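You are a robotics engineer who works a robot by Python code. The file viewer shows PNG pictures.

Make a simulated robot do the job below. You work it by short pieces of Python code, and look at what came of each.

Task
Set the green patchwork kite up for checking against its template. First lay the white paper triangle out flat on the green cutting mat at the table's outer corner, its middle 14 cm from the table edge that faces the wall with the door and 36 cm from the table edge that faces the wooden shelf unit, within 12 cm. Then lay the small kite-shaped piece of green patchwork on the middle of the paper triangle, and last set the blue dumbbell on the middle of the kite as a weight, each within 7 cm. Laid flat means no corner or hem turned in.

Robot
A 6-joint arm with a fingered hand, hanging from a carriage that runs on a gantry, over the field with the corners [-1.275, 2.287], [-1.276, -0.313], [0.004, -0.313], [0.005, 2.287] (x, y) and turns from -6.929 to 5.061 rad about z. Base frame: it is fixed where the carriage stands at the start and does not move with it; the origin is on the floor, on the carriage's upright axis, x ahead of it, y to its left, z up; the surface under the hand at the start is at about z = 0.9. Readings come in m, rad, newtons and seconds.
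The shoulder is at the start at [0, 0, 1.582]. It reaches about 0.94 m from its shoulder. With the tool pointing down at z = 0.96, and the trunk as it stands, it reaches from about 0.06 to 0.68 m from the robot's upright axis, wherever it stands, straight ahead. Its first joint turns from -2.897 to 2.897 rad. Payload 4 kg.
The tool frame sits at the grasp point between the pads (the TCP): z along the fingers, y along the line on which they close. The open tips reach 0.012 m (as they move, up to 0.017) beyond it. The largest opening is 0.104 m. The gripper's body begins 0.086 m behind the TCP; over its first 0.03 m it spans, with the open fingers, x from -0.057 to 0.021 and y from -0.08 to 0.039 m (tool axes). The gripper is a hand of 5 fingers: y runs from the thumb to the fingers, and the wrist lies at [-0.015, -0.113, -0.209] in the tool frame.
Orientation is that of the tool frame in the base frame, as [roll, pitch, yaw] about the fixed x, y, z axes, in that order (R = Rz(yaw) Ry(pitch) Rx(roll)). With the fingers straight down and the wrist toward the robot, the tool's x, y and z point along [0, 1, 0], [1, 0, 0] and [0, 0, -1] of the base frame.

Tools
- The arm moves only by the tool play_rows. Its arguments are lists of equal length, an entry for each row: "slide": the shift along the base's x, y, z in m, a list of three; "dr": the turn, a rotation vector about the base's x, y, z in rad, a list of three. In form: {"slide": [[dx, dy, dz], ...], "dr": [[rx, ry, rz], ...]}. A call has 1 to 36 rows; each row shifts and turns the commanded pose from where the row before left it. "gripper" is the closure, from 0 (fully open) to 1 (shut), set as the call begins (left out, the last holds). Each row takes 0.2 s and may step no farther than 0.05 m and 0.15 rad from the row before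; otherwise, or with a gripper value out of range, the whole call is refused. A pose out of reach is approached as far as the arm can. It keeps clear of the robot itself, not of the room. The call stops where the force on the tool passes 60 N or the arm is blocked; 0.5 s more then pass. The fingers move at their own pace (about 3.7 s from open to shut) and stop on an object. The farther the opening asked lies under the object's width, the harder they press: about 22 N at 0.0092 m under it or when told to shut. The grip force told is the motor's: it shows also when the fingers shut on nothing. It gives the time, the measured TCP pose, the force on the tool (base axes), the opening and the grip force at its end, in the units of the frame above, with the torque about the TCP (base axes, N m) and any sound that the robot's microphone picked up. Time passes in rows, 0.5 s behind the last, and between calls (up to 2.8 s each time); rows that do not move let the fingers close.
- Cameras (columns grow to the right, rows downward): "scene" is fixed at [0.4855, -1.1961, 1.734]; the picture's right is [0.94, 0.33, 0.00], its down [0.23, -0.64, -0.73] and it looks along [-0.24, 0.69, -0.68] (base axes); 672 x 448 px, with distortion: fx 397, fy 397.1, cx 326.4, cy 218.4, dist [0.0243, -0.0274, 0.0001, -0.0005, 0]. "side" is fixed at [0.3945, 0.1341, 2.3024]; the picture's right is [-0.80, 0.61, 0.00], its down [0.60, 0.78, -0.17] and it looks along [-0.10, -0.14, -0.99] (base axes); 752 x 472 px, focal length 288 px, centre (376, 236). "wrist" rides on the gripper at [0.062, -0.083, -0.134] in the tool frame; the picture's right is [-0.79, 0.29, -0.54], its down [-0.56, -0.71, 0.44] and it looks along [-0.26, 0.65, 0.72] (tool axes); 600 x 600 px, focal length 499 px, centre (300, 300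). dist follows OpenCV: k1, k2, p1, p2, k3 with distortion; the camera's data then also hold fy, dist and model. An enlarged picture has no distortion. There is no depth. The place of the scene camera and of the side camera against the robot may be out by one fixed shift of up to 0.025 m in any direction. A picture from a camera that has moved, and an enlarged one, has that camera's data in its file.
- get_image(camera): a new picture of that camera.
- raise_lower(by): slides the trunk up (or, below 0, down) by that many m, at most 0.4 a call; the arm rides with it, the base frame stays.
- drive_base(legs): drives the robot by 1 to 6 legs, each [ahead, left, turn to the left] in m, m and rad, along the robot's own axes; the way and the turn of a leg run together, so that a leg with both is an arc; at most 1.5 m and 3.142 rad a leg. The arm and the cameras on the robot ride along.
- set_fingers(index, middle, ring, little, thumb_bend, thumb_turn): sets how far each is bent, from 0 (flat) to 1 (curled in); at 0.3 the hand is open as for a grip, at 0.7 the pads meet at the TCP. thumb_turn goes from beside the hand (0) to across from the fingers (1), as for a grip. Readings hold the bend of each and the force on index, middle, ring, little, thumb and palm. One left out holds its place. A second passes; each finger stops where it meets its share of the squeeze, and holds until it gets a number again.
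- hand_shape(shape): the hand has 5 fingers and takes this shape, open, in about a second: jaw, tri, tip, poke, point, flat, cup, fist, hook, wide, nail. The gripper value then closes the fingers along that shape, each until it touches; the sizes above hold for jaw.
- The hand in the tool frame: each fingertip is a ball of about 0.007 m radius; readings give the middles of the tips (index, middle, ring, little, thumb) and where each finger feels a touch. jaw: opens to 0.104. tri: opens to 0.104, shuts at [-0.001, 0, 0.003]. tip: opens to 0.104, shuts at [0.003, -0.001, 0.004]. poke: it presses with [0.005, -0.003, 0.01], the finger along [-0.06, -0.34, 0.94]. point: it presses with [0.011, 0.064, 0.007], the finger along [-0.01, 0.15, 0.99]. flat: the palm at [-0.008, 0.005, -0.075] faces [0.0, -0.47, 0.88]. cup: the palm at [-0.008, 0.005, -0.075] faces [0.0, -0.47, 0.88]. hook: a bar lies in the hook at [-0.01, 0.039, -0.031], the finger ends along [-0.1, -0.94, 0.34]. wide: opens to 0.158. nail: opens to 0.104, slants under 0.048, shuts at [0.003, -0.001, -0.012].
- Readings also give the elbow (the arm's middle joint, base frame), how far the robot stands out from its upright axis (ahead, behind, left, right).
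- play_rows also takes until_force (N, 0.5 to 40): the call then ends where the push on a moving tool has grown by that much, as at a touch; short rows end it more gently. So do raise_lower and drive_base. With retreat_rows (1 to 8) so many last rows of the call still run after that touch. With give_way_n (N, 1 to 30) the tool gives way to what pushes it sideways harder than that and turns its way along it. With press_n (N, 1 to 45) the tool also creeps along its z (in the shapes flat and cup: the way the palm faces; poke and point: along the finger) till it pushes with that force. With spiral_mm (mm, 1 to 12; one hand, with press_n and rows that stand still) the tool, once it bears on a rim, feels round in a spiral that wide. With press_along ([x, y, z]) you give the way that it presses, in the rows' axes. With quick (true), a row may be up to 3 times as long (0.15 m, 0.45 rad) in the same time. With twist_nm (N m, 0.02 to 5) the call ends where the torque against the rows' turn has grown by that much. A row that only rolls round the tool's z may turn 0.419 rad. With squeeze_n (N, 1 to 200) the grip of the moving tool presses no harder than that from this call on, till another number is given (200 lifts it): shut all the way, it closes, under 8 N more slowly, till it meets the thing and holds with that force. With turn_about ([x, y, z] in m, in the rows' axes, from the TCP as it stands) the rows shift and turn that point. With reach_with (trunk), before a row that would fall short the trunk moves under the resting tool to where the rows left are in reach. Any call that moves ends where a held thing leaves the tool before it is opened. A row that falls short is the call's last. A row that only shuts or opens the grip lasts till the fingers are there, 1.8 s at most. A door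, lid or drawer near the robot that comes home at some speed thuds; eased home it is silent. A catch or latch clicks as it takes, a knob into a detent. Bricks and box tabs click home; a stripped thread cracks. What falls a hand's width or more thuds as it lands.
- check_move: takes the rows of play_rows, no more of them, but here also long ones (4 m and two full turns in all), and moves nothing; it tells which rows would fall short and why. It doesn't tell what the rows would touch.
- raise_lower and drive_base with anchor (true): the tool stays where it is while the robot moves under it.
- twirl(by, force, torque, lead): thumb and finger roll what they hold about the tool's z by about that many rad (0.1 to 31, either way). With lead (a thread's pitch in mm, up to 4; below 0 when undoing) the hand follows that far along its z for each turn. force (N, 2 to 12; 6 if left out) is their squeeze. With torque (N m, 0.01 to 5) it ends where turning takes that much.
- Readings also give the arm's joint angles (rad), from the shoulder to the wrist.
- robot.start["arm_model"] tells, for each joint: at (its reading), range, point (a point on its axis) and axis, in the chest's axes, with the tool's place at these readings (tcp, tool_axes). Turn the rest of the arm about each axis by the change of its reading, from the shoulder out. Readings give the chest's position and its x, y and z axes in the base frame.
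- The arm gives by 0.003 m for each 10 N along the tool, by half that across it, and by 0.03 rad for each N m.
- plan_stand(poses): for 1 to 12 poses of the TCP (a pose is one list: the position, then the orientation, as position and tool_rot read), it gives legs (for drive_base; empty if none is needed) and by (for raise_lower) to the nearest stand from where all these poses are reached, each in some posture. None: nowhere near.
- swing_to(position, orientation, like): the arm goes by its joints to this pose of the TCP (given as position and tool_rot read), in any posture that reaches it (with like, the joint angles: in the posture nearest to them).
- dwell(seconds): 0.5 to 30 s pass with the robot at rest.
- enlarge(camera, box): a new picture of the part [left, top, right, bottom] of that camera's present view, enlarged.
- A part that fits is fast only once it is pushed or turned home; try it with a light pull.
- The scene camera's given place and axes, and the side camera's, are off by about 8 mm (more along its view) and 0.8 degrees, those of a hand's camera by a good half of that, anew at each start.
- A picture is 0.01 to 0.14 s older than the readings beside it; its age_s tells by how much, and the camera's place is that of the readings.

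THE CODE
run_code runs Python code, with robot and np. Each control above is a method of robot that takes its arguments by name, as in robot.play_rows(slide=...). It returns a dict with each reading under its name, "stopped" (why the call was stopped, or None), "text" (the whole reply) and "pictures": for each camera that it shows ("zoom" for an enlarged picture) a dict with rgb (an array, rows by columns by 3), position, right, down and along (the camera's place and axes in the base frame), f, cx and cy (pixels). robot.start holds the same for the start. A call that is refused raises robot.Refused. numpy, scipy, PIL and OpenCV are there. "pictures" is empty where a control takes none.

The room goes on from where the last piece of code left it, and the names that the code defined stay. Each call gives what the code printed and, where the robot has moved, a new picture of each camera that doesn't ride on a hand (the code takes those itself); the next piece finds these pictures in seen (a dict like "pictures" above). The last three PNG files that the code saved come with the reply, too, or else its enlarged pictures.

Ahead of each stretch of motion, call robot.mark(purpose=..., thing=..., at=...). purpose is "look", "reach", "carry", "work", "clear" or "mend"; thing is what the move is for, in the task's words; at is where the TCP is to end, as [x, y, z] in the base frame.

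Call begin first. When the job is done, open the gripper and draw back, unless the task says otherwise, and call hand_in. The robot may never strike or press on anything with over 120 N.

Request:
begin()

```text
The code runs in /workdir/runs/start0.
time: 0.0
position: [0.1023, -0.4687, 0.9818]
tool_rot: [3.14, 0.0, 1.571]
ft_force: [-0.3, -0.1, -0.3]
moment: [0.04, -0.02, -0.02]
width: 0.1036
gripper_force: 0.0
shape: jaw
bend: [0.3, 0.3, 0.3, 0.3, 0.3, 0.98]
finger forces: [0.1, 0.0, 0.1, 0.1, 0.1, 0.0]
fingertips: [[0.011, 0.0578, 0.003], [-0.0096, 0.0589, 0.0045], [-0.0308, 0.0584, -0.0006], [-0.0545, 0.0552, -0.0184], [-0.0004, -0.0584, 0.0021]]
joint angles: [1.752, 0.578, 0.0, 0.756, -1.431, -0.93, -0.398]
elbow: [-0.043, -0.2325, 1.2855]
trunk travel left (down, up): [-0.532, 0.066]
robot x, y, heading: [0.0008, 0.0011, 0.0]
stands out: [0.311, 0.133, 0.094, 0.534]
chest position: [-0.0007, 0.001, 1.5813]
chest axes: [[1.0, 0.0, 0.0], [0.0, 1.0, 0.0], [0.0, 0.0, 1.0]]
at 0 s; pictures: scene, side
```

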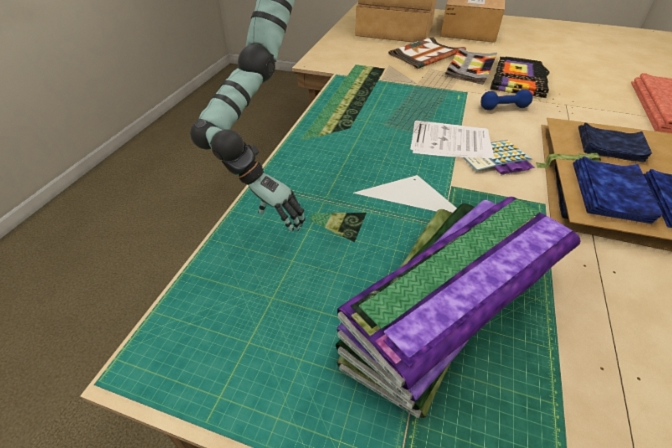

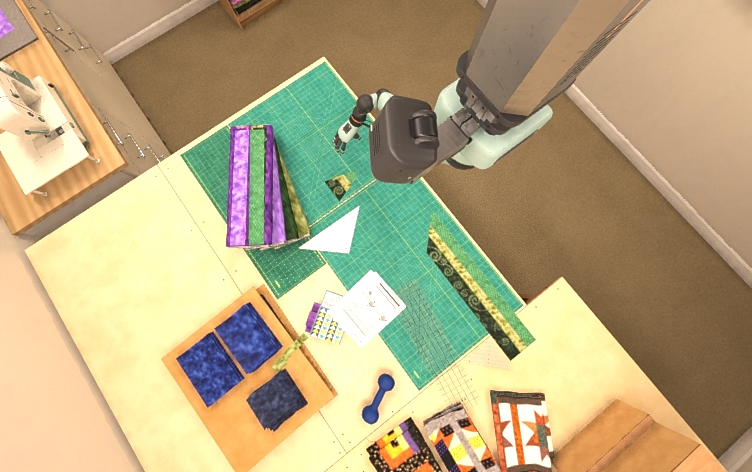

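```python
import json
s=robot.start
for k,v in s.items():
    if k!='pictures': print(k, v)
for c,p in s['pictures'].items():
    print(c,{k:(v if k!='rgb' else v.shape) for k,v in p.items()})
print([m for m in dir(robot) if not m.startswith('_')])
```

```text
stopped None
text time: 0.0
position: [0.1023, -0.4687, 0.9818]
tool_rot: [3.14, 0.0, 1.571]
ft_force: [-0.3, -0.1, -0.3]
moment: [0.04, -0.02, -0.02]
width: 0.1036
gripper_force: 0.0
shape: jaw
bend: [0.3, 0.3, 0.3, 0.3, 0.3, 0.98]
finger forces: [0.1, 0.0, 0.1, 0.1, 0.1, 0.0]
fingertips: [[0.011, 0.0578, 0.003], [-0.0096, 0.0589, 0.0045], [-0.0308, 0.0584, -0.0006], [-0.0545, 0.0552, -0.0184], [-0.0004, -0.0584, 0.0021]]
joint angles: [1.752, 0.578, 0.0, 0.756, -1.431, -0.93, -0.398]
elbow: [-0.043, -0.2325, 1.2855]
trunk travel left (down, up): [-0.532, 0.066]
robot x, y, heading: [0.0008, 0.0011, 0.0]
stands out: [0.311, 0.133, 0.094, 0.534]
chest position: [-0.0007, 0.001, 1.5813]
chest axes: [[1.0, 0.0, 0.0], [0.0, 1.0, 0.0], [0.0, 0.0, 1.0]]
time 0.0
position [0.1023, -0.4687, 0.9818]
tool_rot [3.14, 0.0, 1.571]
ft_force [-0.3, -0.1, -0.3]
moment [0.04, -0.02, -0.02]
width 0.1036
gripper_force 0.0
shape jaw
bend [0.3, 0.3, 0.3, 0.3, 0.3, 0.98]
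finger forces [0.1, 0.0, 0.1, 0.1, 0.1, 0.0]
fingertips [[0.011, 0.0578, 0.003], [-0.0096, 0.0589, 0.0045], [-0.0308, 0.0584, -0.0006], [-0.0545, 0.0552, -0.0184], [-0.0004, -0.0584, 0.0021]]
joint angles [1.752, 0.578, 0.0, 0.756, -1.431, -0.93, -0.398]
elbow [-0.043, -0.2325, 1.2855]
trunk travel left (down, up) [-0.532, 0.066]
robot x, y, heading [0.0008, 0.0011, 0.0]
stands out [0.311, 0.133, 0.094, 0.534]
chest position [-0.0007, 0.001, 1.5813]
chest axes [[1.0, 0.0, 0.0], [0.0, 1.0, 0.0], [0.0, 0.0, 1.0]]
arm_model {'at': [1.75231, 0.57735, 0.0, 0.75573, -1.43187, -0.93096, -0.39828], 'range': [[-2.86234, 2.86234], [-1.15192, 2.16421], [0.0, 0.0], [0.03491, 2.56563], [-1.46608, 1.46608], [-2.00713, 2.00713], [-3.00197, 3.00197]], 'point': [[0.0, 0.0, 0.1028], [0.0, 0.0, 0.0], [-0.0111, -0.0605, -0.0945], [-0.0427, -0.2327, -0.2945], [-0.0842, -0.4591, -0.3888], [-0.01, -0.4835, -0.3914], [0.0321, -0.4835, -0.4473]], 'axis': [[0.0, 0.0, -1.0], [-0.9836, 0.1804, 0.0], [0.0, 0.0, 0.0], [-0.9836, 0.1804, 0.0], [0.0425, 0.2316, -0.9719], [-0.3099, -0.9217, -0.2332], [0.6012, 0.0, -0.7991]], 'slides': [False, False, False, False, False, False, False], 'tcp': [0.1033, -0.4685, -0.6007], 'tool_axes': [[0.0, 1.0, 0.0], [1.0, 0.0, -0.0008], [-0.0008, 0.0, -1.0]]}
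scene {'position': array([ 0.4855, -1.1961,  1.734 ]), 'right': array([0.9434, 0.3318, 0.    ]), 'down': array([ 0.2266, -0.6443, -0.7304]), 'along': array([-0.2424,  0.6891, -0.683 ]), 'f': 397.0, 'cx': 326.4, 'cy': 218.4, 'fy': 397.1, 'dist': array([ 0.0243, -0.0274,  0.0001, -0.0005,  0.    ]), 'model': 'radial', 'age_s': 0.065, 'rgb': (448, 672, 3)}
wrist {'position': array([ 0.02  , -0.4087,  1.1156]), 'right': array([ 0.2895, -0.789 ,  0.542 ]), 'down': array([-0.7067, -0.5581, -0.435 ]), 'along': array([ 0.6457, -0.2571, -0.719 ]), 'f': 498.8, 'cx': 300.0, 'cy': 300.0, 'age_s': 0.078, 'rgb': (600, 600, 3)}
side {'position': array([0.3945, 0.1341, 2.3024]), 'right': array([-0.7962,  0.6051,  0.    ]), 'down': array([ 0.5962,  0.7844, -0.1711]), 'along': array([-0.1035, -0.1362, -0.9853]), 'f': 288.1, 'cx': 376.0, 'cy': 236.0, 'age_s': 0.07, 'rgb': (472, 752, 3)}
['Refused', 'start']
at 0 s; pictures: none, as the robot has not moved
```

```python
from PIL import Image
import cv2
def sv(rgb,name,sc=1):
    im=Image.fromarray(np.asarray(rgb).astype(np.uint8))
    if sc!=1: im=im.resize((int(im.width*sc),int(im.height*sc)),Image.BICUBIC)
    im.save(name)
def zoom(cam,box,name):
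    r=robot.enlarge(camera=cam,box=box)
    p=r['pictures']['zoom']; sv(p['rgb'],name)
    print(name,{k:(v if k!='rgb' else v.shape) for k,v in p.items()})
    return p
P0=s['pictures']
z1=zoom('side',[270,130,400,270],'z1.png')
z2=zoom('scene',[290,150,480,260],'z2.png')
sv(P0['wrist']['rgb'],'w0.png')
```

```text
z1.png {'position': array([0.3945, 0.1341, 2.3024]), 'right': array([-0.7962,  0.6051,  0.    ]), 'down': array([ 0.5962,  0.7844, -0.1711]), 'along': array([-0.1035, -0.1362, -0.9853]), 'f': 971.3, 'cx': 514.2, 'cy': 357.4, 'age_s': 0.07, 'rgb': (472, 752, 3)}
z2.png {'position': array([ 0.4855, -1.1961,  1.734 ]), 'right': array([0.9434, 0.3318, 0.    ]), 'down': array([ 0.2266, -0.6443, -0.7304]), 'along': array([-0.2424,  0.6891, -0.683 ]), 'f': 1407.2, 'cx': 128.8, 'cy': 271.2, 'age_s': 0.065, 'rgb': (448, 672, 3)}
at 0 s; pictures: z1.png, z2.png, w0.png
```

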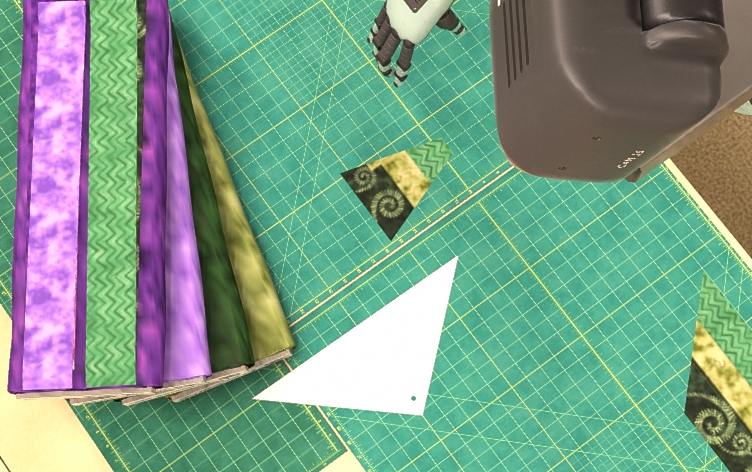

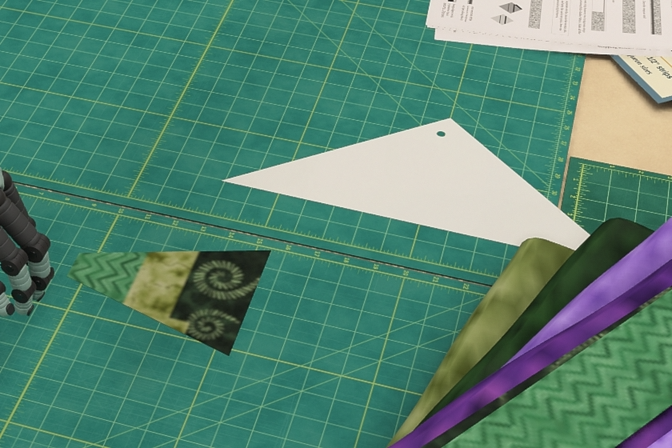

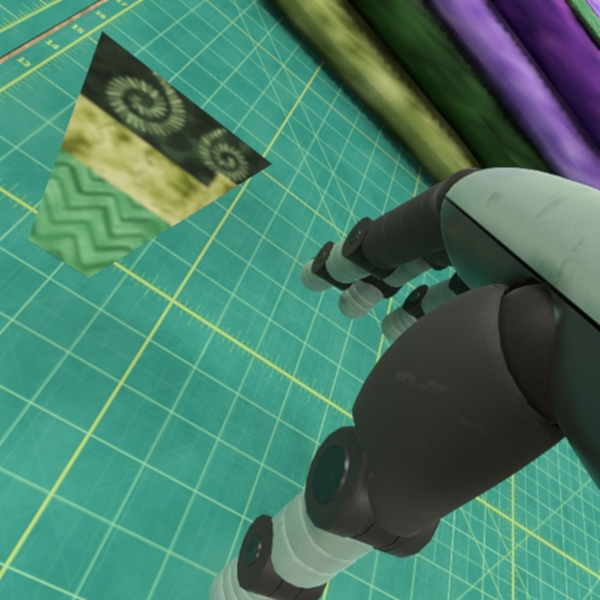

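```python
from scipy.spatial.transform import Rotation as Rot
def ray(p,u,v):
    fy=p.get('fy',p['f'])
    x=(u-p['cx'])/p['f']; y=(v-p['cy'])/fy
    if 'dist' in p and p['dist'] is not None:
        K=np.array([[p['f'],0,p['cx']],[0,fy,p['cy']],[0,0,1]])
        x,y=cv2.undistortPoints(np.array([[[u,v]]],float),K,np.array(p['dist'],float))[0,0]
    d=np.array(p['right'])*x+np.array(p['down'])*y+np.array(p['along'])
    return np.array(p['position']),d/np.linalg.norm(d)
def bp(p,u,v,z=0.9):
    o,d=ray(p,u,v); return o+d*(z-o[2])/d[2]
def proj(p,X):
    X=np.asarray(X,float); D=X-np.array(p['position'])
    zc=D@np.array(p['along']); x=D@np.array(p['right'])/zc; y=D@np.array(p['down'])/zc
    if 'dist' in p and p['dist'] is not None:
        k1,k2,p1,p2,k3=p['dist']; r2=x*x+y*y; k=1+k1*r2+k2*r2*r2+k3*r2**3
        x,y=x*k+2*p1*x*y+p2*(r2+2*x*x), y*k+p1*(r2+2*y*y)+2*p2*x*y
    return np.stack([x*p['f']+p['cx'],y*p.get('fy',p['f'])+p['cy']],-1)
def tri(*obs):
    A=np.zeros((3,3));b=np.zeros(3);R=[]
    for p,u,v in obs:
        o,d=ray(p,u,v);M=np.eye(3)-np.outer(d,d);A+=M;b+=M@o;R.append((M,o))
    X=np.linalg.solve(A,b);return X,[np.linalg.norm(M@(X-o)) for M,o in R]
def ortho(p,x0,x1,y0,y1,res,z=0.9,grid=0.1):
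    # picture: x to the right, y up
    xs=np.arange(x0,x1,res);ys=np.arange(y1,y0,-res)
    X,Y=np.meshgrid(xs,ys);uv=proj(p,np.stack([X,Y,np.full_like(X,z)],-1)).astype(np.float32)
    im=cv2.remap(np.ascontiguousarray(p['rgb']).astype(np.uint8),uv[...,0],uv[...,1],cv2.INTER_CUBIC)
    if grid:
        for x in np.arange(np.ceil(x0/grid)*grid,x1,grid):
            c=int(round((x-x0)/res));cv2.line(im,(c,0),(c,8),(255,0,0),1);cv2.putText(im,'%.2f'%x,(c-14,20),0,0.35,(255,0,0),1)
            for y in np.arange(np.ceil(y0/grid)*grid,y1,grid):
                cv2.drawMarker(im,(c,int(round((y1-y)/res))),(255,0,0),0,5,1)
        for y in np.arange(np.ceil(y0/grid)*grid,y1,grid):
            r=int(round((y1-y)/res));cv2.putText(im,'%.2f'%y,(0,r+4),0,0.35,(255,0,0),1)
    return im
sv(ortho(P0['side'],-0.5,1.5,-1.3,1.0,0.0025),'o1.png')
sv(ortho(P0['scene'],-0.4,1.0,-1.1,0.8,0.002),'o2.png')
print(tri((z1,458,256),(z2,222,181)),tri((z1,423,415),(z2,451,118)))
print(tri((z1,391,241),(z2,271,250),(P0['wrist'],103,31)),tri((z1,341,174),(z2,230,356),(P0['wrist'],271,163)))
```

```text
(array([ 0.22904909, -0.227741  ,  0.91548909]), [np.float64(0.006114200651577632), np.float64(0.006114200651577632)]) (array([ 0.41013032, -0.0690509 ,  0.91938988]), [np.float64(0.006451593297685032), np.float64(0.006451593297684973)])
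(array([ 0.29345948, -0.3040923 ,  0.91137033]), [np.float64(0.0068818165993260365), np.float64(0.008774971726493278), np.float64(0.004149177163756529)]) (array([ 0.2938511 , -0.4322174 ,  0.90917594]), [np.float64(0.009924198877752723), np.float64(0.009115125866832172), np.float64(0.005187431003856225)])
at 0 s; pictures: o1.png, o2.png
```

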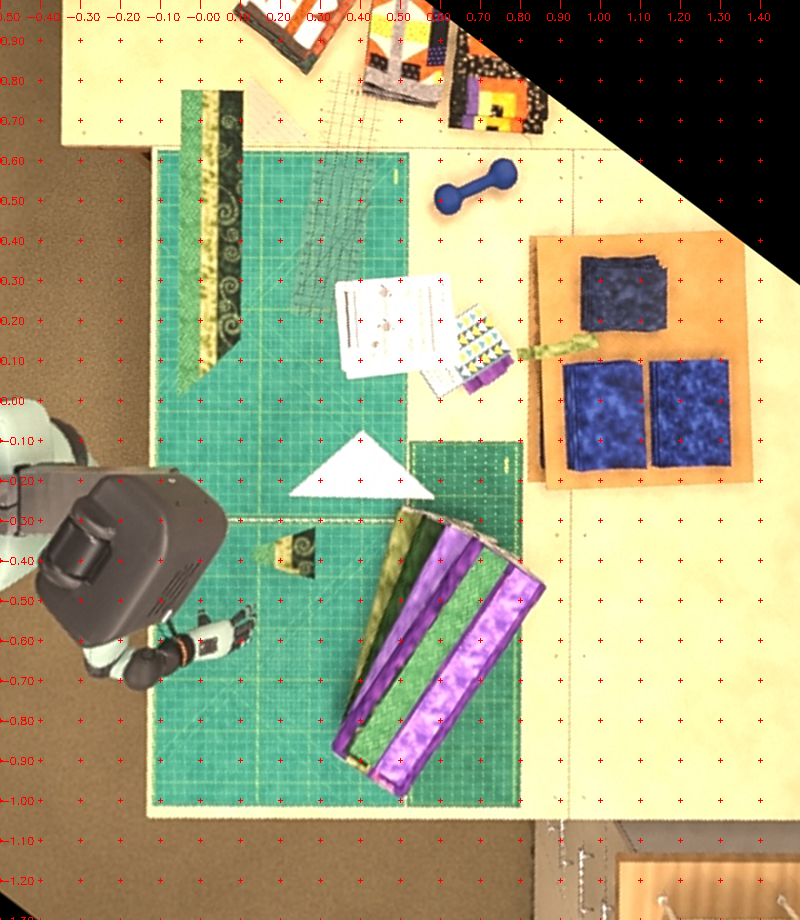

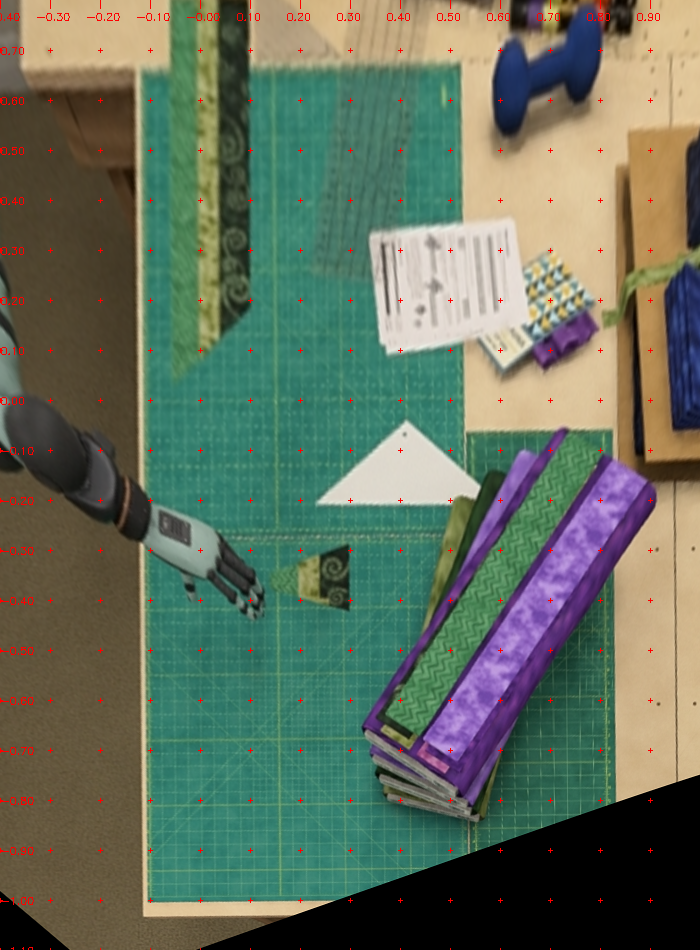

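```python
a=zoom('side',[90,0,400,120],'z1.png')
b=zoom('side',[400,0,752,220],'z2.png')
c=zoom('scene',[0,0,336,240],'z3.png')
print(bp(P0['side'],250,20,0), bp(P0['side'],575,95,0),bp(P0['side'],750,330,0),bp(P0['side'],480,5,0),bp(P0['scene'],10,235,0))
```

```text
z1.png {'position': array([0.3945, 0.1341, 2.3024]), 'right': array([-0.7962,  0.6051,  0.    ]), 'down': array([ 0.5962,  0.7844, -0.1711]), 'along': array([-0.1035, -0.1362, -0.9853]), 'f': 698.9, 'cx': 693.8, 'cy': 572.5, 'age_s': 0.07, 'rgb': (472, 752, 3)}
z2.png {'position': array([0.3945, 0.1341, 2.3024]), 'right': array([-0.7962,  0.6051,  0.    ]), 'down': array([ 0.5962,  0.7844, -0.1711]), 'along': array([-0.1035, -0.1362, -0.9853]), 'f': 615.5, 'cx': -51.3, 'cy': 504.2, 'age_s': 0.07, 'rgb': (472, 752, 3)}
z3.png {'position': array([ 0.4855, -1.1961,  1.734 ]), 'right': array([0.9434, 0.3318, 0.    ]), 'down': array([ 0.2266, -0.6443, -0.7304]), 'along': array([-0.2424,  0.6891, -0.683 ]), 'f': 739.9, 'cx': 631.5, 'cy': 407.7, 'age_s': 0.065, 'rgb': (448, 672, 3)}
[-0.1489244  -2.52269393  0.        ] [-2.01947012 -0.12672821  0.        ] [-1.68994813  2.13601152  0.        ] [-1.96448001 -1.35005645  0.        ] [-1.89831435 -0.22523587  0.        ]
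at 0 s; pictures: z1.png, z2.png, z3.png
```

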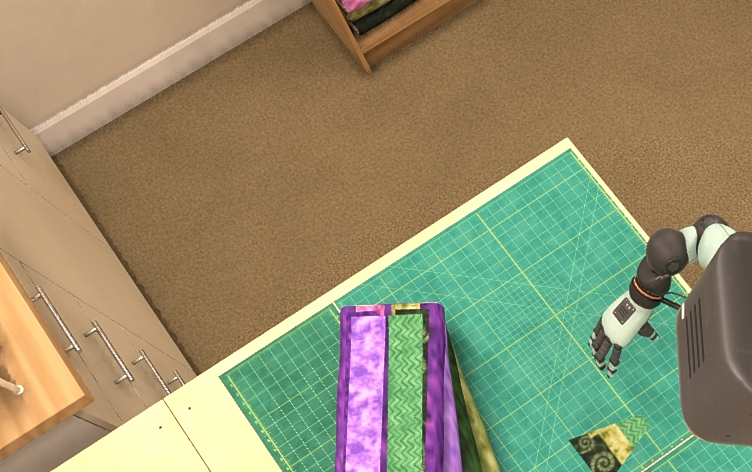

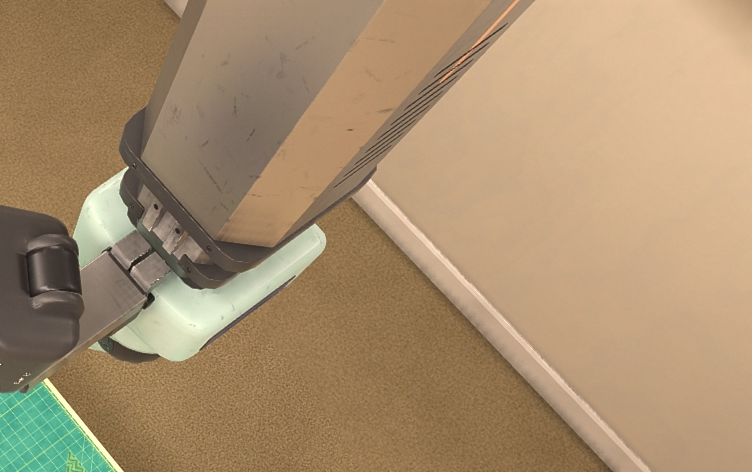

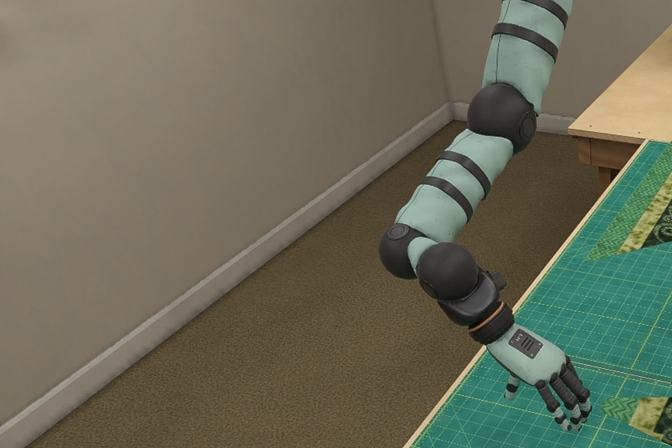

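```python
za=zoom('scene',[240,170,352,245],'z1.png')
zb=zoom('scene',[345,155,457,230],'z2.png')
zc=zoom('scene',[450,65,562,140],'z3.png')
```

```text
z1.png {'position': array([ 0.4855, -1.1961,  1.734 ]), 'right': array([0.9434, 0.3318, 0.    ]), 'down': array([ 0.2266, -0.6443, -0.7304]), 'along': array([-0.2424,  0.6891, -0.683 ]), 'f': 2373.0, 'cx': 517.3, 'cy': 288.9, 'age_s': 0.065, 'rgb': (448, 672, 3)}
z2.png {'position': array([ 0.4855, -1.1961,  1.734 ]), 'right': array([0.9434, 0.3318, 0.    ]), 'down': array([ 0.2266, -0.6443, -0.7304]), 'along': array([-0.2424,  0.6891, -0.683 ]), 'f': 2373.0, 'cx': -109.4, 'cy': 378.6, 'age_s': 0.065, 'rgb': (448, 672, 3)}
z3.png {'position': array([ 0.4855, -1.1961,  1.734 ]), 'right': array([0.9434, 0.3318, 0.    ]), 'down': array([ 0.2266, -0.6443, -0.7304]), 'along': array([-0.2424,  0.6891, -0.683 ]), 'f': 2378.2, 'cx': -735.6, 'cy': 915.3, 'age_s': 0.065, 'rgb': (448, 672, 3)}
at 0 s; pictures: z1.png, z2.png, z3.png
```

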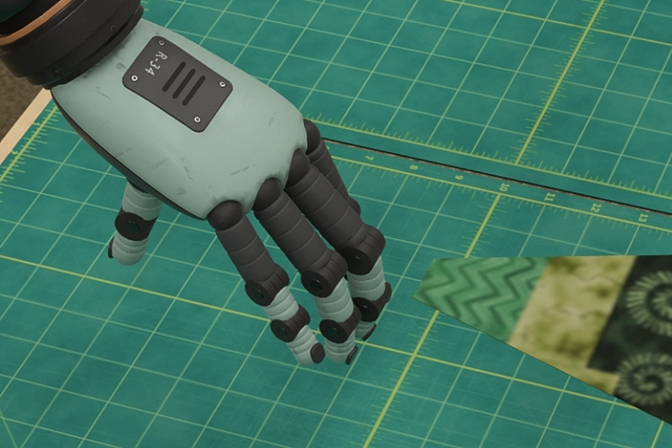

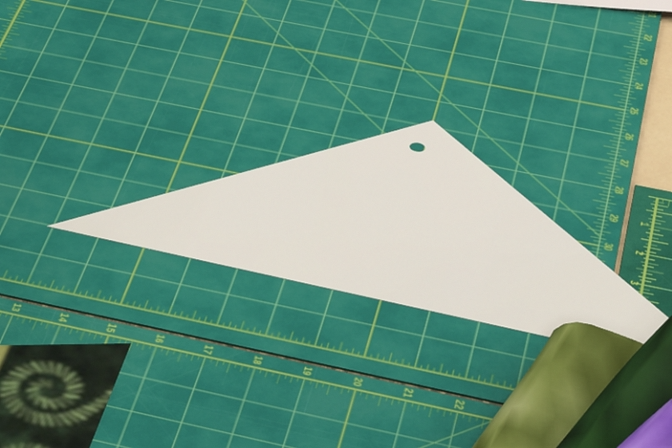

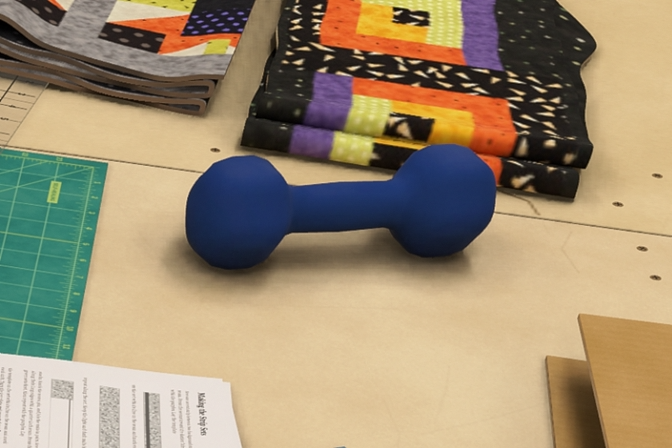

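```python
zd=zoom('side',[270,190,395,269],'z4.png')
ze=zoom('side',[280,145,405,224],'z5.png')
zf=zoom('side',[316,358,441,437],'z6.png')
```

```text
z4.png {'position': array([0.3945, 0.1341, 2.3024]), 'right': array([-0.7962,  0.6051,  0.    ]), 'down': array([ 0.5962,  0.7844, -0.1711]), 'along': array([-0.1035, -0.1362, -0.9853]), 'f': 1721.3, 'cx': 635.9, 'cy': 274.8, 'age_s': 0.07, 'rgb': (472, 752, 3)}
z5.png {'position': array([0.3945, 0.1341, 2.3024]), 'right': array([-0.7962,  0.6051,  0.    ]), 'down': array([ 0.5962,  0.7844, -0.1711]), 'along': array([-0.1035, -0.1362, -0.9853]), 'f': 1721.3, 'cx': 576.2, 'cy': 543.7, 'age_s': 0.07, 'rgb': (472, 752, 3)}
z6.png {'position': array([0.3945, 0.1341, 2.3024]), 'right': array([-0.7962,  0.6051,  0.    ]), 'down': array([ 0.5962,  0.7844, -0.1711]), 'along': array([-0.1035, -0.1362, -0.9853]), 'f': 1721.3, 'cx': 361.1, 'cy': -728.9, 'age_s': 0.07, 'rgb': (472, 752, 3)}
at 0 s; pictures: z4.png, z5.png, z6.png
```

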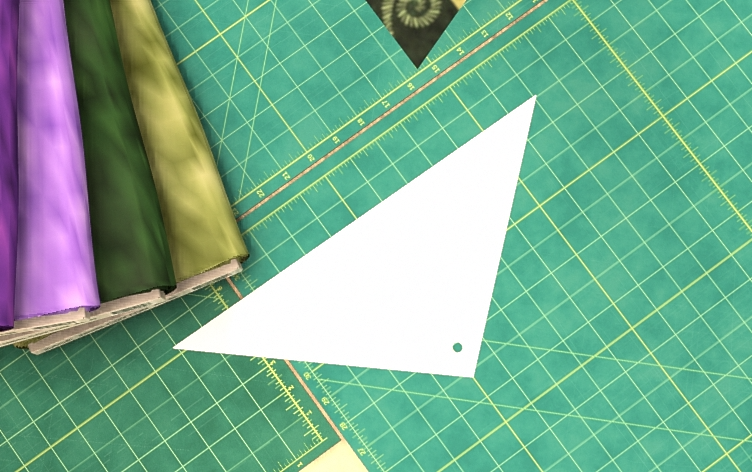

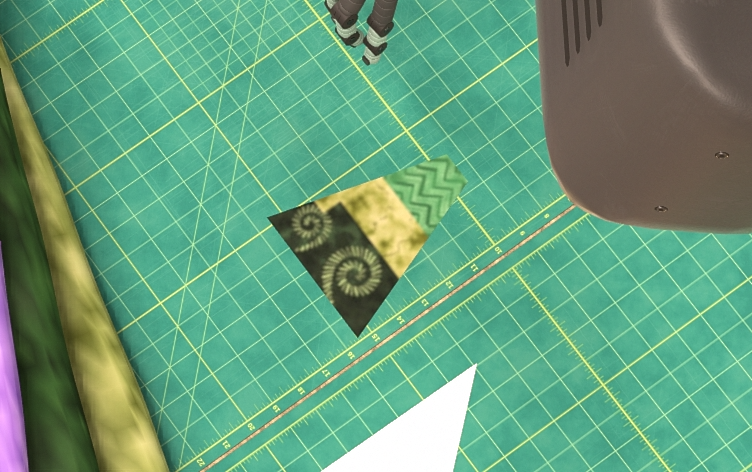

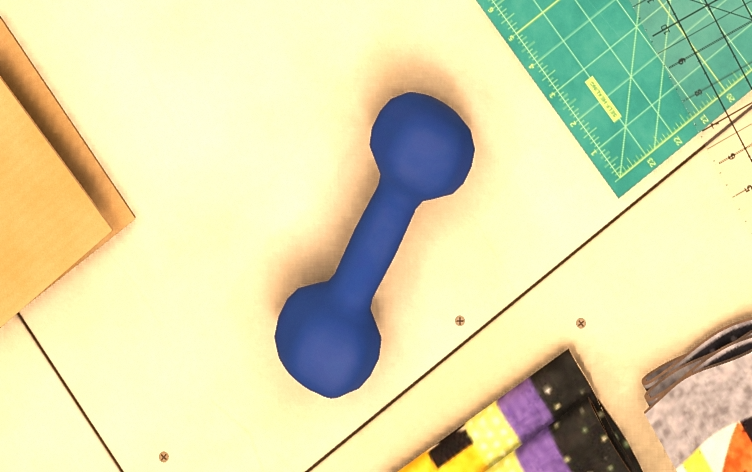

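```python
zg=zoom('scene',[60,350,172,425],'z1.png')
zh=zoom('side',[270,40,395,119],'z2.png')
def Rof(r): return Rot.from_euler('xyz',r['tool_rot']).as_matrix()
def tips(r): return np.array(r['position'])+np.array(r['fingertips'])@Rof(r).T
T0=tips(s);print(T0)
for nm,p in (('za',za),('ze',ze),('w',P0['wrist'])): print(nm,proj(p,T0).round(0).tolist())
```

```text
z1.png {'position': array([ 0.4855, -1.1961,  1.734 ]), 'right': array([0.9434, 0.3318, 0.    ]), 'down': array([ 0.2266, -0.6443, -0.7304]), 'along': array([-0.2424,  0.6891, -0.683 ]), 'f': 2375.6, 'cx': 1588.4, 'cy': -782.8, 'age_s': 0.065, 'rgb': (448, 672, 3)}
z2.png {'position': array([0.3945, 0.1341, 2.3024]), 'right': array([-0.7962,  0.6051,  0.    ]), 'down': array([ 0.5962,  0.7844, -0.1711]), 'along': array([-0.1035, -0.1362, -0.9853]), 'f': 1721.3, 'cx': 635.9, 'cy': 1171.0, 'age_s': 0.07, 'rgb': (472, 752, 3)}
[[ 0.16010246 -0.45768823  0.97889206]
 [ 0.16120905 -0.478288    0.97739381]
 [ 0.16070524 -0.49948811  0.98249301]
 [ 0.15748172 -0.52318876  1.00028789]
 [ 0.0439035  -0.46911189  0.97960699]]
za [[384.0, 293.0], [370.0, 325.0], [351.0, 348.0], [321.0, 353.0], [147.0, 252.0]]
ze [[367.0, 83.0], [351.0, 65.0], [336.0, 43.0], [319.0, 9.0], [472.0, -8.0]]
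w [[313.0, 270.0], [350.0, 298.0], [396.0, 322.0], [468.0, 342.0], [226.0, 594.0]]
at 0 s; pictures: z1.png, z2.png
```

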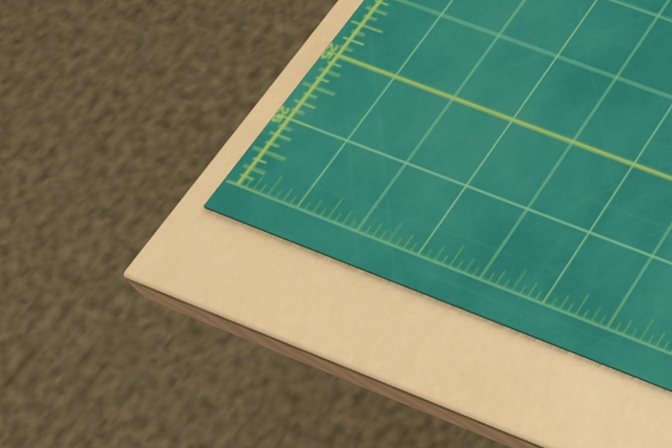

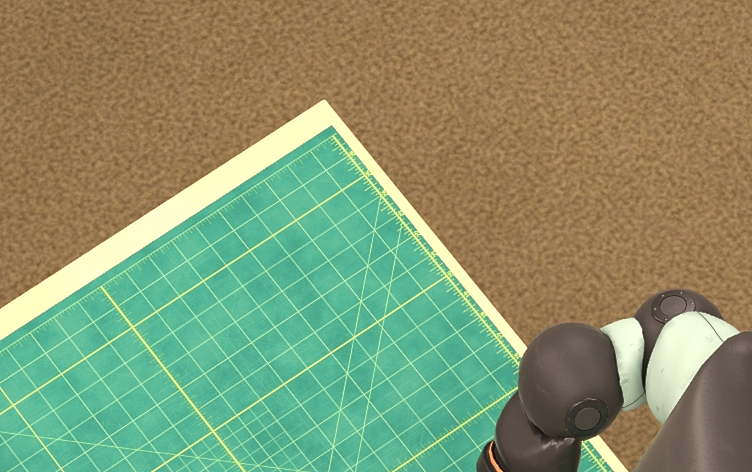

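```python
from scipy.optimize import least_squares
W0=P0['wrist']
pts={ # name: (dz, [(cam,pic,u,v)])
'A':(0.001,[('side',zd,536,95),('scene',zb,48,226)]),
'B':(0.001,[('side',zd,474,378),('scene',zb,434,120)]),
'C':(0.001,[('side',zd,173,348)]),
'hole':(0.001,[('side',zd,457.5,347.5),('scene',zb,417.5,147)]),
'K1':(0.001,[('side',ze,359,338),('scene',zb,130,343),('wrist',W0,103,31)]),
'K2':(0.001,[('side',ze,267,217),('scene',z2,230,356),('wrist',W0,271,163)]),
'K3':(0.001,[('side',ze,467,181),('scene',za,434,258),('wrist',W0,29,241)]),
'K4':(0.001,[('side',ze,449,155),('scene',za,413,296),('wrist',W0,90,279)]),
'matfar':(0,[('side',zf,619,198),('scene',zc,107,161)]),
'screw':(-0.002,[('side',zf,581,323),('scene',zc,215,150)]),
'corner':(-0.002,[('side',zh,325,99),('scene',zg,123,274)]),
'matcorner':(0,[('side',zh,332,126),('scene',zg,204,206)]),
}
known=[('scene',za,T0[3],308,353),('scene',za,T0[2],338,354),('scene',za,T0[1],360,330),('scene',za,T0[4],127,252),('side',ze,T0[0],369,58),('side',ze,T0[1],353,40),('wrist',W0,T0[0],316,275),('wrist',W0,T0[1],354,303),('wrist',W0,T0[2],398,326)]
names=list(pts)
def corr(p,cam,C):
    dp,dr=C[cam];q=dict(p);M=Rot.from_rotvec(dr).as_matrix()
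    q['position']=np.array(p['position'])+dp
    for k in('right','down','along'):q[k]=M@np.array(p[k])
    return q
def unpack(x):
    C={'scene':(x[0:3]+x[18:21],x[3:6]),'side':(x[6:9]+x[18:21],x[9:12]),'wrist':(x[12:15],x[15:18])}
    return C,x[21],x[22:].reshape(-1,2)
def res(x):
    C,zt,XY=unpack(x);r=[]
    for n,xy in zip(names,XY):
        for cam,p,u,v in pts[n][1]: r+=list((proj(corr(p,cam,C),[*xy,zt+pts[n][0]])-[u,v])/1.5)
    for cam,p,X,u,v in known: r+=list((proj(corr(p,cam,C),X)-[u,v])/3)
    r+=list(x[0:3]/.006)+list(x[6:9]/.006)+list(x[3:6]/.01)+list(x[9:12]/.01)+list(x[12:15]/.003)+list(x[15:18]/.006)+list(x[18:21]/.013)+[(x[21]-0.9)/0.006]
    return np.array(r)
x0=np.concatenate([np.zeros(21),[0.9]]+[bp(pts[n][1][0][1],*pts[n][1][0][2:])[:2] for n in names])
sol=least_squares(res,x0);CAL,zt,XY=unpack(sol.x)
np.set_printoptions(precision=4,suppress=True)
print(CAL,zt,sol.cost);print(sol.fun.round(1))
L=dict(zip(names,XY));print(L)
cs=lambda p:corr(p,'side',CAL); cc=lambda p:corr(p,'scene',CAL)
D1=tri((cs(zf),422,147),(cc(zc),238,212));D2=tri((cs(zf),328,340),(cc(zc),442,201));print(D1,D2)
print(bp(cs(zf),381,176,D1[0][2]),bp(cs(zf),418,205,D1[0][2]),bp(cs(zf),355,232,D1[0][2]),bp(cs(zf),397,252,D1[0][2]),bp(cs(zf),371,140,D1[0][2]),bp(cs(zf),474,150,D1[0][2]))
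```

```text
{'scene': (array([-0.0054,  0.0216, -0.018 ]), array([-0.0026,  0.0018, -0.0037])), 'side': (array([-0.0028,  0.0139, -0.0158]), array([-0.0013, -0.0069,  0.0116])), 'wrist': (array([-0.0025,  0.0037,  0.0034]), array([ 0.0047, -0.004 , -0.001 ]))} 0.9033585437028833 13.779687967269815
[-0.1 -0.1  0.  -0.2 -0.4  0.2 -0.3 -0.2  0.  -0.  -0.1  0.1 -0.1 -0.
 -0.5  0.1 -0.1  0.2 -0.5  0.1  0.5  0.9 -0.7 -0.2  1.2 -0.3  0.4  0.1
 -0.2  0.3  0.1 -0.3 -1.3 -0.5 -0.4  0.4 -0.8 -0.4  0.3 -0.1  0.2  0.4
  0.  -0.1  0.1 -0.2  0.1  0.5 -0.1  0.1  0.3 -0.4  0.2  0.1  0.5  0.8
  0.5 -1.3 -0.2 -1.   1.1  0.2  0.5 -0.8  0.7 -0.6  0.3  0.6 -0.2  0.3
 -0.   0.3 -0.3  0.9 -0.5  0.2 -0.4 -0.1 -0.3  0.2 -0.4 -0.1 -0.7  1.2
 -0.8  1.2  1.1  0.8 -0.7 -0.2 -0.3  1.2 -1.2  0.6]
{'A': array([ 0.2347, -0.2177]), 'B': array([ 0.414 , -0.0566]), 'C': array([ 0.5951, -0.2219]), 'hole': array([ 0.4098, -0.0846]), 'K1': array([ 0.3004, -0.2941]), 'K2': array([ 0.3012, -0.4249]), 'K3': array([ 0.1467, -0.3509]), 'K4': array([ 0.1466, -0.3807]), 'matfar': array([0.5214, 0.6318]), 'screw': array([0.5972, 0.6832]), 'corner': array([-0.1061, -1.0146]), 'matcorner': array([-0.0955, -0.9871])}
(array([0.6127, 0.5069, 0.937 ]), [np.float64(0.0004643330118066462), np.float64(0.00046433301180677495)]) (array([0.7461, 0.5705, 0.9367]), [np.float64(0.0006278765476510252), np.float64(0.0006278765476510657)])
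[0.6491 0.505  0.937 ] [0.6391 0.5367 0.937 ] [0.6869 0.5241 0.937 ] [0.6704 0.553  0.937 ] [0.6403 0.4809 0.937 ] [0.5838 0.5312 0.937 ]
at 0 s; pictures: none, as the robot has not moved
```

```python
AM=s['arm_model'];q_at=np.array(AM['at']);rng=np.array(AM['range']);JP=np.array(AM['point']);JA=np.array(AM['axis'])
def fk(q,allp=False):
    R=np.eye(3);t=np.zeros(3);ps=[]
    for i in range(7):
        ps.append(R@JP[i]+t)
        if i==2: continue
        Ri=Rot.from_rotvec(JA[i]/np.linalg.norm(JA[i])*(q[i]-q_at[i])).as_matrix()
        t=t+R@(JP[i]-Ri@JP[i]);R=R@Ri
    p=R@np.array(AM['tcp'])+t;Rt=R@np.array(AM['tool_axes']).T
    return (p,Rt,np.array(ps)) if allp else (p,Rt)
idx=[0,1,3,4,5,6]
def Rz(a): return Rot.from_rotvec([0,0,a]).as_matrix()
R0=np.array([[0,1,0],[1,0,0],[0,0,-1.]]).T
def Rd(deg): return Rz(np.radians(deg))@R0   # fingers down, tool y at heading deg
def ik(p,R,chest,q0,head=0):
    pl=Rz(-head)@(np.array(p)-chest);Rl=Rz(-head)@R
    def f(x):
        q=np.zeros(7);q[idx]=x;pp,RR=fk(q)
        return np.r_[pp-pl,0.3*Rot.from_matrix(RR@Rl.T).as_rotvec()]
    so=least_squares(f,np.clip(np.array(q0)[idx],rng[idx,0]+1e-4,rng[idx,1]-1e-4),bounds=(rng[idx,0],rng[idx,1]),max_nfev=60)
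    q=np.zeros(7);q[idx]=so.x
    return q,np.linalg.norm(so.fun),min((so.x-rng[idx,0]).min(),(rng[idx,1]-so.x).min())
way=[((0.102,-0.469,0.98),0),((0.22,-0.32,0.97),5),((0.335,-0.19,0.914),10),((0.23,-0.18,0.914),25),((0.13,-0.20,0.914),55),((0.06,-0.28,0.914),88),((0.05,-0.4,0.914),100),((0.05,-0.55,0.914),100),((0.05,-0.74,0.914),100)]
for chest in ([0,0,1.581],[0,-0.31,1.581],[0,-0.31,1.48],[-0.2,-0.31,1.48],[-0.2,-0.31,1.40]):
    q=q_at.copy();print(chest)
    for p,d in way:
        q,e,m=ik(p,Rd(d),np.array(chest),q);print('  ',p,d,q.round(2),round(e,4),round(m,2))
```

```text
[0, 0, 1.581]
   (0.102, -0.469, 0.98) 0 [ 1.76  0.58  0.    0.75 -1.43 -0.93 -0.4 ] 0.0 0.04
   (0.22, -0.32, 0.97) 5 [ 1.47  0.16  0.    1.37 -1.47 -0.93 -0.09] 0.0138 0.0
   (0.335, -0.19, 0.914) 10 [ 0.99 -0.01  0.    1.43 -1.   -0.85 -0.22] 0.0 0.47
   (0.23, -0.18, 0.914) 25 [ 1.33 -0.05  0.    1.42 -1.47 -0.94 -0.36] 0.0106 0.0
   (0.13, -0.2, 0.914) 55 [ 1.54  0.39  0.    0.5  -1.47 -1.21 -1.16] 0.0679 0.0
   (0.06, -0.28, 0.914) 88 [ 1.58  0.61  0.    0.27 -1.47 -1.56 -1.65] 0.025 0.0
   (0.05, -0.4, 0.914) 100 [ 1.5   0.71  0.    0.3  -0.64 -1.67 -2.59] 0.0 0.27
   (0.05, -0.55, 0.914) 100 [ 1.48  0.84  0.    0.26 -0.2  -1.59 -3.  ] 0.0837 0.0
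   (0.05, -0.74, 0.914) 100 [ 1.51  0.95  0.    0.25 -0.21 -1.44 -3.  ] 0.2131 0.0
[0, -0.31, 1.581]
   (0.102, -0.469, 0.98) 0 [ 1.81 -0.43  0.    1.92 -1.47 -1.   -0.33] 0.0666 0.0
   (0.22, -0.32, 0.97) 5 [ 0.82 -0.64  0.    2.07 -0.78 -0.83 -0.16] 0.0 0.49
   (0.335, -0.19, 0.914) 10 [-0.43 -0.29  0.    1.71  0.22 -0.77  0.06] 0.0 0.86
   (0.23, -0.18, 0.914) 25 [-0.5  -0.52  0.    1.85  0.05 -0.68  0.02] 0.0 0.63
   (0.13, -0.2, 0.914) 55 [ 1.09 -0.64  0.    1.81 -1.47 -1.01 -0.7 ] 0.0045 0.0
   (0.06, -0.28, 0.914) 88 [ 2.41 -0.69  0.    1.83 -1.47 -1.97 -2.38] 0.0258 0.0
   (0.05, -0.4, 0.914) 100 [ 1.05 -0.36  0.    1.76  0.21 -2.01 -3.  ] 0.0431 0.0
   (0.05, -0.55, 0.914) 100 [ 1.31  0.01  0.    1.38 -0.04 -2.01 -3.  ] 0.0291 0.0
   (0.05, -0.74, 0.914) 100 [ 1.44  0.73  0.    0.31 -0.18 -1.67 -3.  ] 0.0087 0.0
[0, -0.31, 1.48]
   (0.102, -0.469, 0.98) 0 [ 1.62 -0.54  0.    2.3  -1.47 -1.03 -0.04] 0.1116 0.0
   (0.22, -0.32, 0.97) 5 [ 1.01 -0.57  0.    2.42 -1.47 -1.01  0.45] 0.0056 0.0
   (0.335, -0.19, 0.914) 10 [-0.49 -0.31  0.    2.04  0.4  -1.07 -0.1 ] 0.0 0.53
   (0.23, -0.18, 0.914) 25 [-0.52 -0.58  0.    2.2   0.09 -0.97 -0.01] 0.0 0.37
   (0.13, -0.2, 0.914) 55 [-2.28 -1.04  0.    2.26  0.96 -0.78  0.48] 0.0 0.11
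   (0.06, -0.28, 0.914) 88 [-1.96 -1.15  0.    2.23  0.32 -0.5   0.19] 0.0392 0.0
   (0.05, -0.4, 0.914) 100 [-1.9  -1.15  0.    1.95  0.12 -0.23  0.09] 0.1214 0.0
   (0.05, -0.55, 0.914) 100 [-1.8  -1.15  0.    0.89  0.08  1.16  0.13] 0.1305 0.0
   (0.05, -0.74, 0.914) 100 [-1.86 -1.01  0.    0.06 -1.26  1.64 -1.17] 0.0 0.03
[-0.2, -0.31, 1.48]
   (0.102, -0.469, 0.98) 0 [ 1.01 -0.15  0.    2.12 -1.47 -1.05  0.59] 0.0293 0.0
   (0.22, -0.32, 0.97) 5 [ 0.29 -0.07  0.    2.02 -0.78 -1.25  0.45] 0.0 0.55
   (0.335, -0.19, 0.914) 10 [-0.2   0.19  0.    1.51  0.04 -1.06 -0.01] 0.0 0.95
   (0.23, -0.18, 0.914) 25 [-0.1  -0.04  0.    1.8  -0.44 -1.09  0.13] 0.0 0.77
   (0.13, -0.2, 0.914) 55 [ 0.24 -0.08  0.    1.86 -1.47 -0.97  0.33] 0.0065 0.0
   (0.06, -0.28, 0.914) 88 [ 0.37 -0.2   0.    1.77 -1.47 -1.02 -0.37] 0.1141 0.0
   (0.05, -0.4, 0.914) 100 [ 0.78  0.76  0.    0.03 -1.47 -1.24 -1.2 ] 0.1112 0.0
   (0.05, -0.55, 0.914) 100 [ 1.03  0.86  0.    0.03 -1.47 -1.38 -1.38] 0.0552 0.0
   (0.05, -0.74, 0.914) 100 [ 1.2   1.    0.    0.03 -1.15 -1.47 -1.83] 0.0473 0.0
[-0.2, -0.31, 1.4]
   (0.102, -0.469, 0.98) 0 [ 0.95 -0.18  0.    2.32 -1.47 -1.08  0.71] 0.0764 0.0
   (0.22, -0.32, 0.97) 5 [ 0.34  0.07  0.    2.15 -1.47 -1.32  1.13] 0.0304 0.0
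   (0.335, -0.19, 0.914) 10 [-0.21  0.22  0.    1.72  0.09 -1.29 -0.05] 0.0 0.71
   (0.23, -0.18, 0.914) 25 [ 0.01  0.09  0.    1.96 -1.16 -1.28  0.78] 0.0 0.31
   (0.13, -0.2, 0.914) 55 [ 0.17 -0.12  0.    2.09 -1.47 -1.01  0.49] 0.0537 0.0
   (0.06, -0.28, 0.914) 88 [ 0.28 -0.31  0.    2.09 -1.47 -1.02 -0.2 ] 0.1585 0.0
   (0.05, -0.4, 0.914) 100 [ 0.6  -0.24  0.    1.88 -1.47 -1.2  -0.76] 0.2246 0.0
   (0.05, -0.55, 0.914) 100 [ 0.99  0.93  0.    0.03 -1.47 -1.39 -1.31] 0.1196 0.0
   (0.05, -0.74, 0.914) 100 [ 1.2   1.08  0.    0.03 -1.47 -1.48 -1.5 ] 0.0651 0.0
at 0 s; pictures: none, as the robot has not moved
```

```python
from scipy.interpolate import PchipInterpolator, CubicSpline
TRI=np.array([L['A'],L['B'],L['C']]);KITE=np.array([L['K1'],L['K2'],L['K4'],L['K3']])
TGT=L['corner']+[0.14,0.36]
def R2(d): return Rz(np.radians(d))[:2,:2]
G0=L['A']+0.075*np.array([np.cos(np.radians(20.6)),np.sin(np.radians(20.6))])
THE=85
Gend=TGT+[0.006,0]-R2(THE)@(TRI.mean(0)-G0)
key=np.array([[*G0,0],[0.21,-0.205,12],[0.125,-0.25,34],[0.07,-0.33,60],[0.058,-0.45,78],[0.054,-0.6,84],[*Gend,THE]])
sk=np.r_[0,np.cumsum(np.linalg.norm(np.diff(key[:,:2],axis=0),axis=1))]
path=PchipInterpolator(sk,key);print(G0,Gend,sk)
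im=ortho(cs(P0['side']),-0.25,0.75,-1.1,0.2,0.0015)
px=lambda P:np.round(np.c_[(P[:,0]+0.25)/0.0015,(0.2-P[:,1])/0.0015]).astype(np.int32)
for t in np.linspace(0,sk[-1],9):
    x,y,th=path(t);P=(TRI-G0)@R2(th).T+[x,y];cv2.polylines(im,[px(P)],True,(255,0,255),1)
sv(im,'o1.png')
import time;t0=time.time()
out=[]
for bx in (-0.1,-0.2,-0.3):
  for cz in (1.581,1.52):
    for h0 in (-100,-85,-70):
        ch=np.array([bx,-0.31,cz]);q=np.array([-0.4,0.1,0,1.3,1.2,-1,0]);ms=[];es=[]
        for t in np.linspace(0,sk[-1],9):
            x,y,th=path(t);q,e,m=ik([x,y,0.917],Rd(h0+th),ch,q);ms.append(m);es.append(e)
        print(bx,cz,h0,np.round(ms,2),np.round(max(es),3))
print(time.time()-t0)
```

```text
[ 0.3049 -0.1913] [ 0.0562 -0.7662] [0.     0.0959 0.192  0.2891 0.4097 0.5598 0.726 ]
-0.1 1.581 -100 [0.16 0.   0.   0.   0.3  0.05 0.   0.   0.  ] 0.061
-0.1 1.581 -85 [0.03 0.   0.   0.   0.2  0.   0.   0.   0.  ] 0.045
-0.1 1.581 -70 [0.   0.   0.   0.42 0.11 0.   0.   0.   0.1 ] 0.039
-0.1 1.52 -100 [0.   0.   0.   0.   0.25 0.   0.   0.   0.  ] 0.147
-0.1 1.52 -85 [0.   0.   0.   0.   0.11 0.   0.   0.   0.  ] 0.097
-0.1 1.52 -70 [0. 0. 0. 0. 0. 0. 0. 0. 0.] 0.091
-0.2 1.581 -100 [0.   0.08 0.   0.2  0.66 0.81 0.61 0.56 0.63] 0.043
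-0.2 1.581 -85 [0.   0.03 0.   0.59 0.68 0.5  0.33 0.36 0.46] 0.025
-0.2 1.581 -70 [0.03 0.09 0.2  0.66 0.62 0.2  0.12 0.24 0.06] 0.013
-0.2 1.52 -100 [0.   0.   0.   0.   0.5  0.61 0.34 0.31 0.42] 0.073
-0.2 1.52 -85 [0.   0.   0.   0.32 0.52 0.21 0.03 0.09 0.28] 0.045
-0.2 1.52 -70 [0.1  0.   0.   0.51 0.35 0.   0.   0.   0.27] 0.033
-0.3 1.581 -100 [0. 0. 0. 0. 0. 0. 0. 0. 0.] 0.169
-0.3 1.581 -85 [0.04 0.03 0.   0.   0.   0.   0.   0.   0.13] 0.168
-0.3 1.581 -70 [0.07 0.44 0.43 0.89 0.92 0.52 0.4  0.49 0.1 ] 0.059
-0.3 1.52 -100 [0.   0.   0.   0.11 0.68 0.75 0.72 0.62 0.67] 0.077
-0.3 1.52 -85 [0.   0.16 0.   0.52 0.68 0.61 0.38 0.38 0.53] 0.057
-0.3 1.52 -70 [0.03 0.14 0.16 0.68 0.73 0.25 0.14 0.23 0.06] 0.034
3.589038372039795
at 0 s; pictures: o1.png
```

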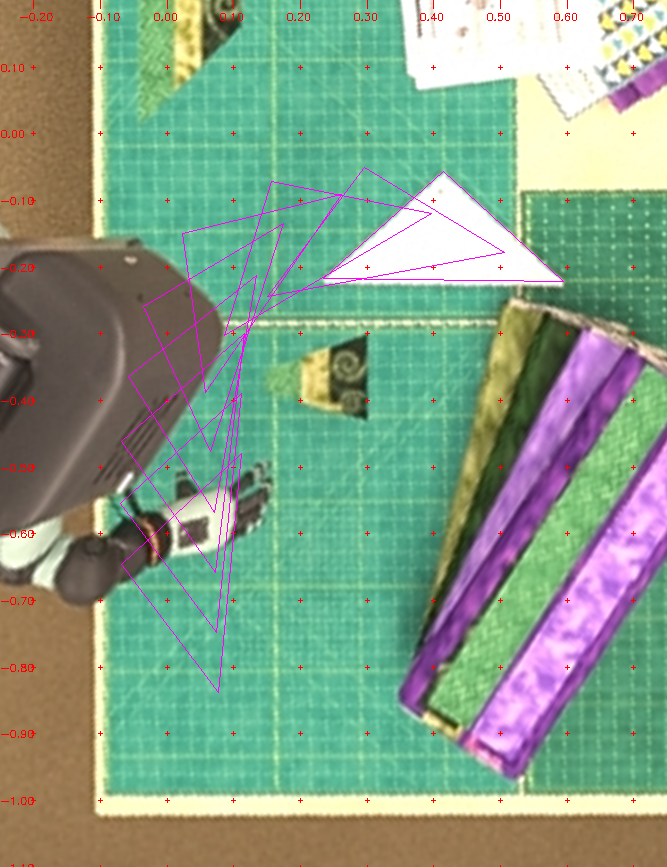

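```python
def evalstand(ch,h0,n=9,tilt=0,verbose=False):
    q=np.array([-0.4,0.1,0,1.3,1.2,-1,0]);ms=[]
    for t in np.linspace(0,sk[-1],n):
        x,y,th=path(t);R=Rd(h0+th)@Rot.from_rotvec([np.radians(tilt),0,0]).as_matrix()
        q,e,m=ik([x,y,0.917],R,ch,q);ms.append(m if e<1e-3 else -e)
        if verbose: print(round(t,2),q.round(2),round(e,4))
        if e>0.02 and not verbose: break
    return min(ms),ms
t0=time.time();out=[]
for bx in (-0.1,-0.15,-0.2,-0.25):
  for by in (-0.31,-0.26,-0.21):
   for cz in (1.62,1.581,1.54):
    for h0 in (-90,-75,-60):
        m,ms=evalstand(np.array([bx,by,cz]),h0);out.append((m,bx,by,cz,h0,np.round(ms,2)))
out.sort(key=lambda a:-a[0])
for o in out[:12]:print(o)
print(time.time()-t0)
```

```text
(np.float64(-0.01156471870714662), -0.1, -0.31, 1.62, -75, array([ 0.26, -0.  ,  0.  , -0.01,  0.21,  0.05, -0.  ,  0.02, -0.01]))
(np.float64(-0.011696976321654876), -0.2, -0.31, 1.581, -75, array([-0.01,  0.06,  0.11,  0.68,  0.73,  0.29,  0.18,  0.27, -0.01]))
(np.float64(-0.014862805223479967), -0.15, -0.31, 1.581, -75, array([ 0.23, -0.01, -0.  ,  0.56,  0.47,  0.09,  0.03,  0.16,  0.05]))
(np.float64(-0.01885632648914903), -0.25, -0.31, 1.54, -60, array([ 0.25,  0.14,  0.35,  0.64,  0.38,  0.01, -0.01,  0.13, -0.02]))
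(np.float64(-0.019272883886177882), -0.2, -0.26, 1.54, -75, array([ 0.16, -0.02,  0.06,  0.58,  0.4 ,  0.04,  0.02,  0.2 , -0.02]))
(np.float64(-0.019556740410608044), -0.2, -0.26, 1.581, -90, array([-0.02, -0.  ,  0.  ,  0.71,  0.75,  0.52,  0.41,  0.47, -0.01]))
(np.float64(-0.019679650947225492), -0.15, -0.31, 1.62, -75, array([-0.01,  0.12,  0.17,  0.6 ,  0.6 ,  0.28,  0.22,  0.35, -0.02]))
(np.float64(-0.02010997780323524), -0.1, -0.31, 1.54, -90, array([-0.02]))
(np.float64(-0.020233066604752534), -0.2, -0.31, 1.54, -60, array([ 0.2 , -0.  ,  0.22,  0.57,  0.18, -0.02]))
(np.float64(-0.020525972757687905), -0.15, -0.21, 1.581, -90, array([ 0.16, -0.02]))
(np.float64(-0.020798095776174124), -0.2, -0.21, 1.54, -60, array([ 0.22,  0.17,  0.7 ,  0.65, -0.  , -0.02]))
(np.float64(-0.020926013267604838), -0.15, -0.31, 1.54, -60, array([ 0.01, -0.02]))
10.759473085403442
at 0 s; pictures: none, as the robot has not moved
```

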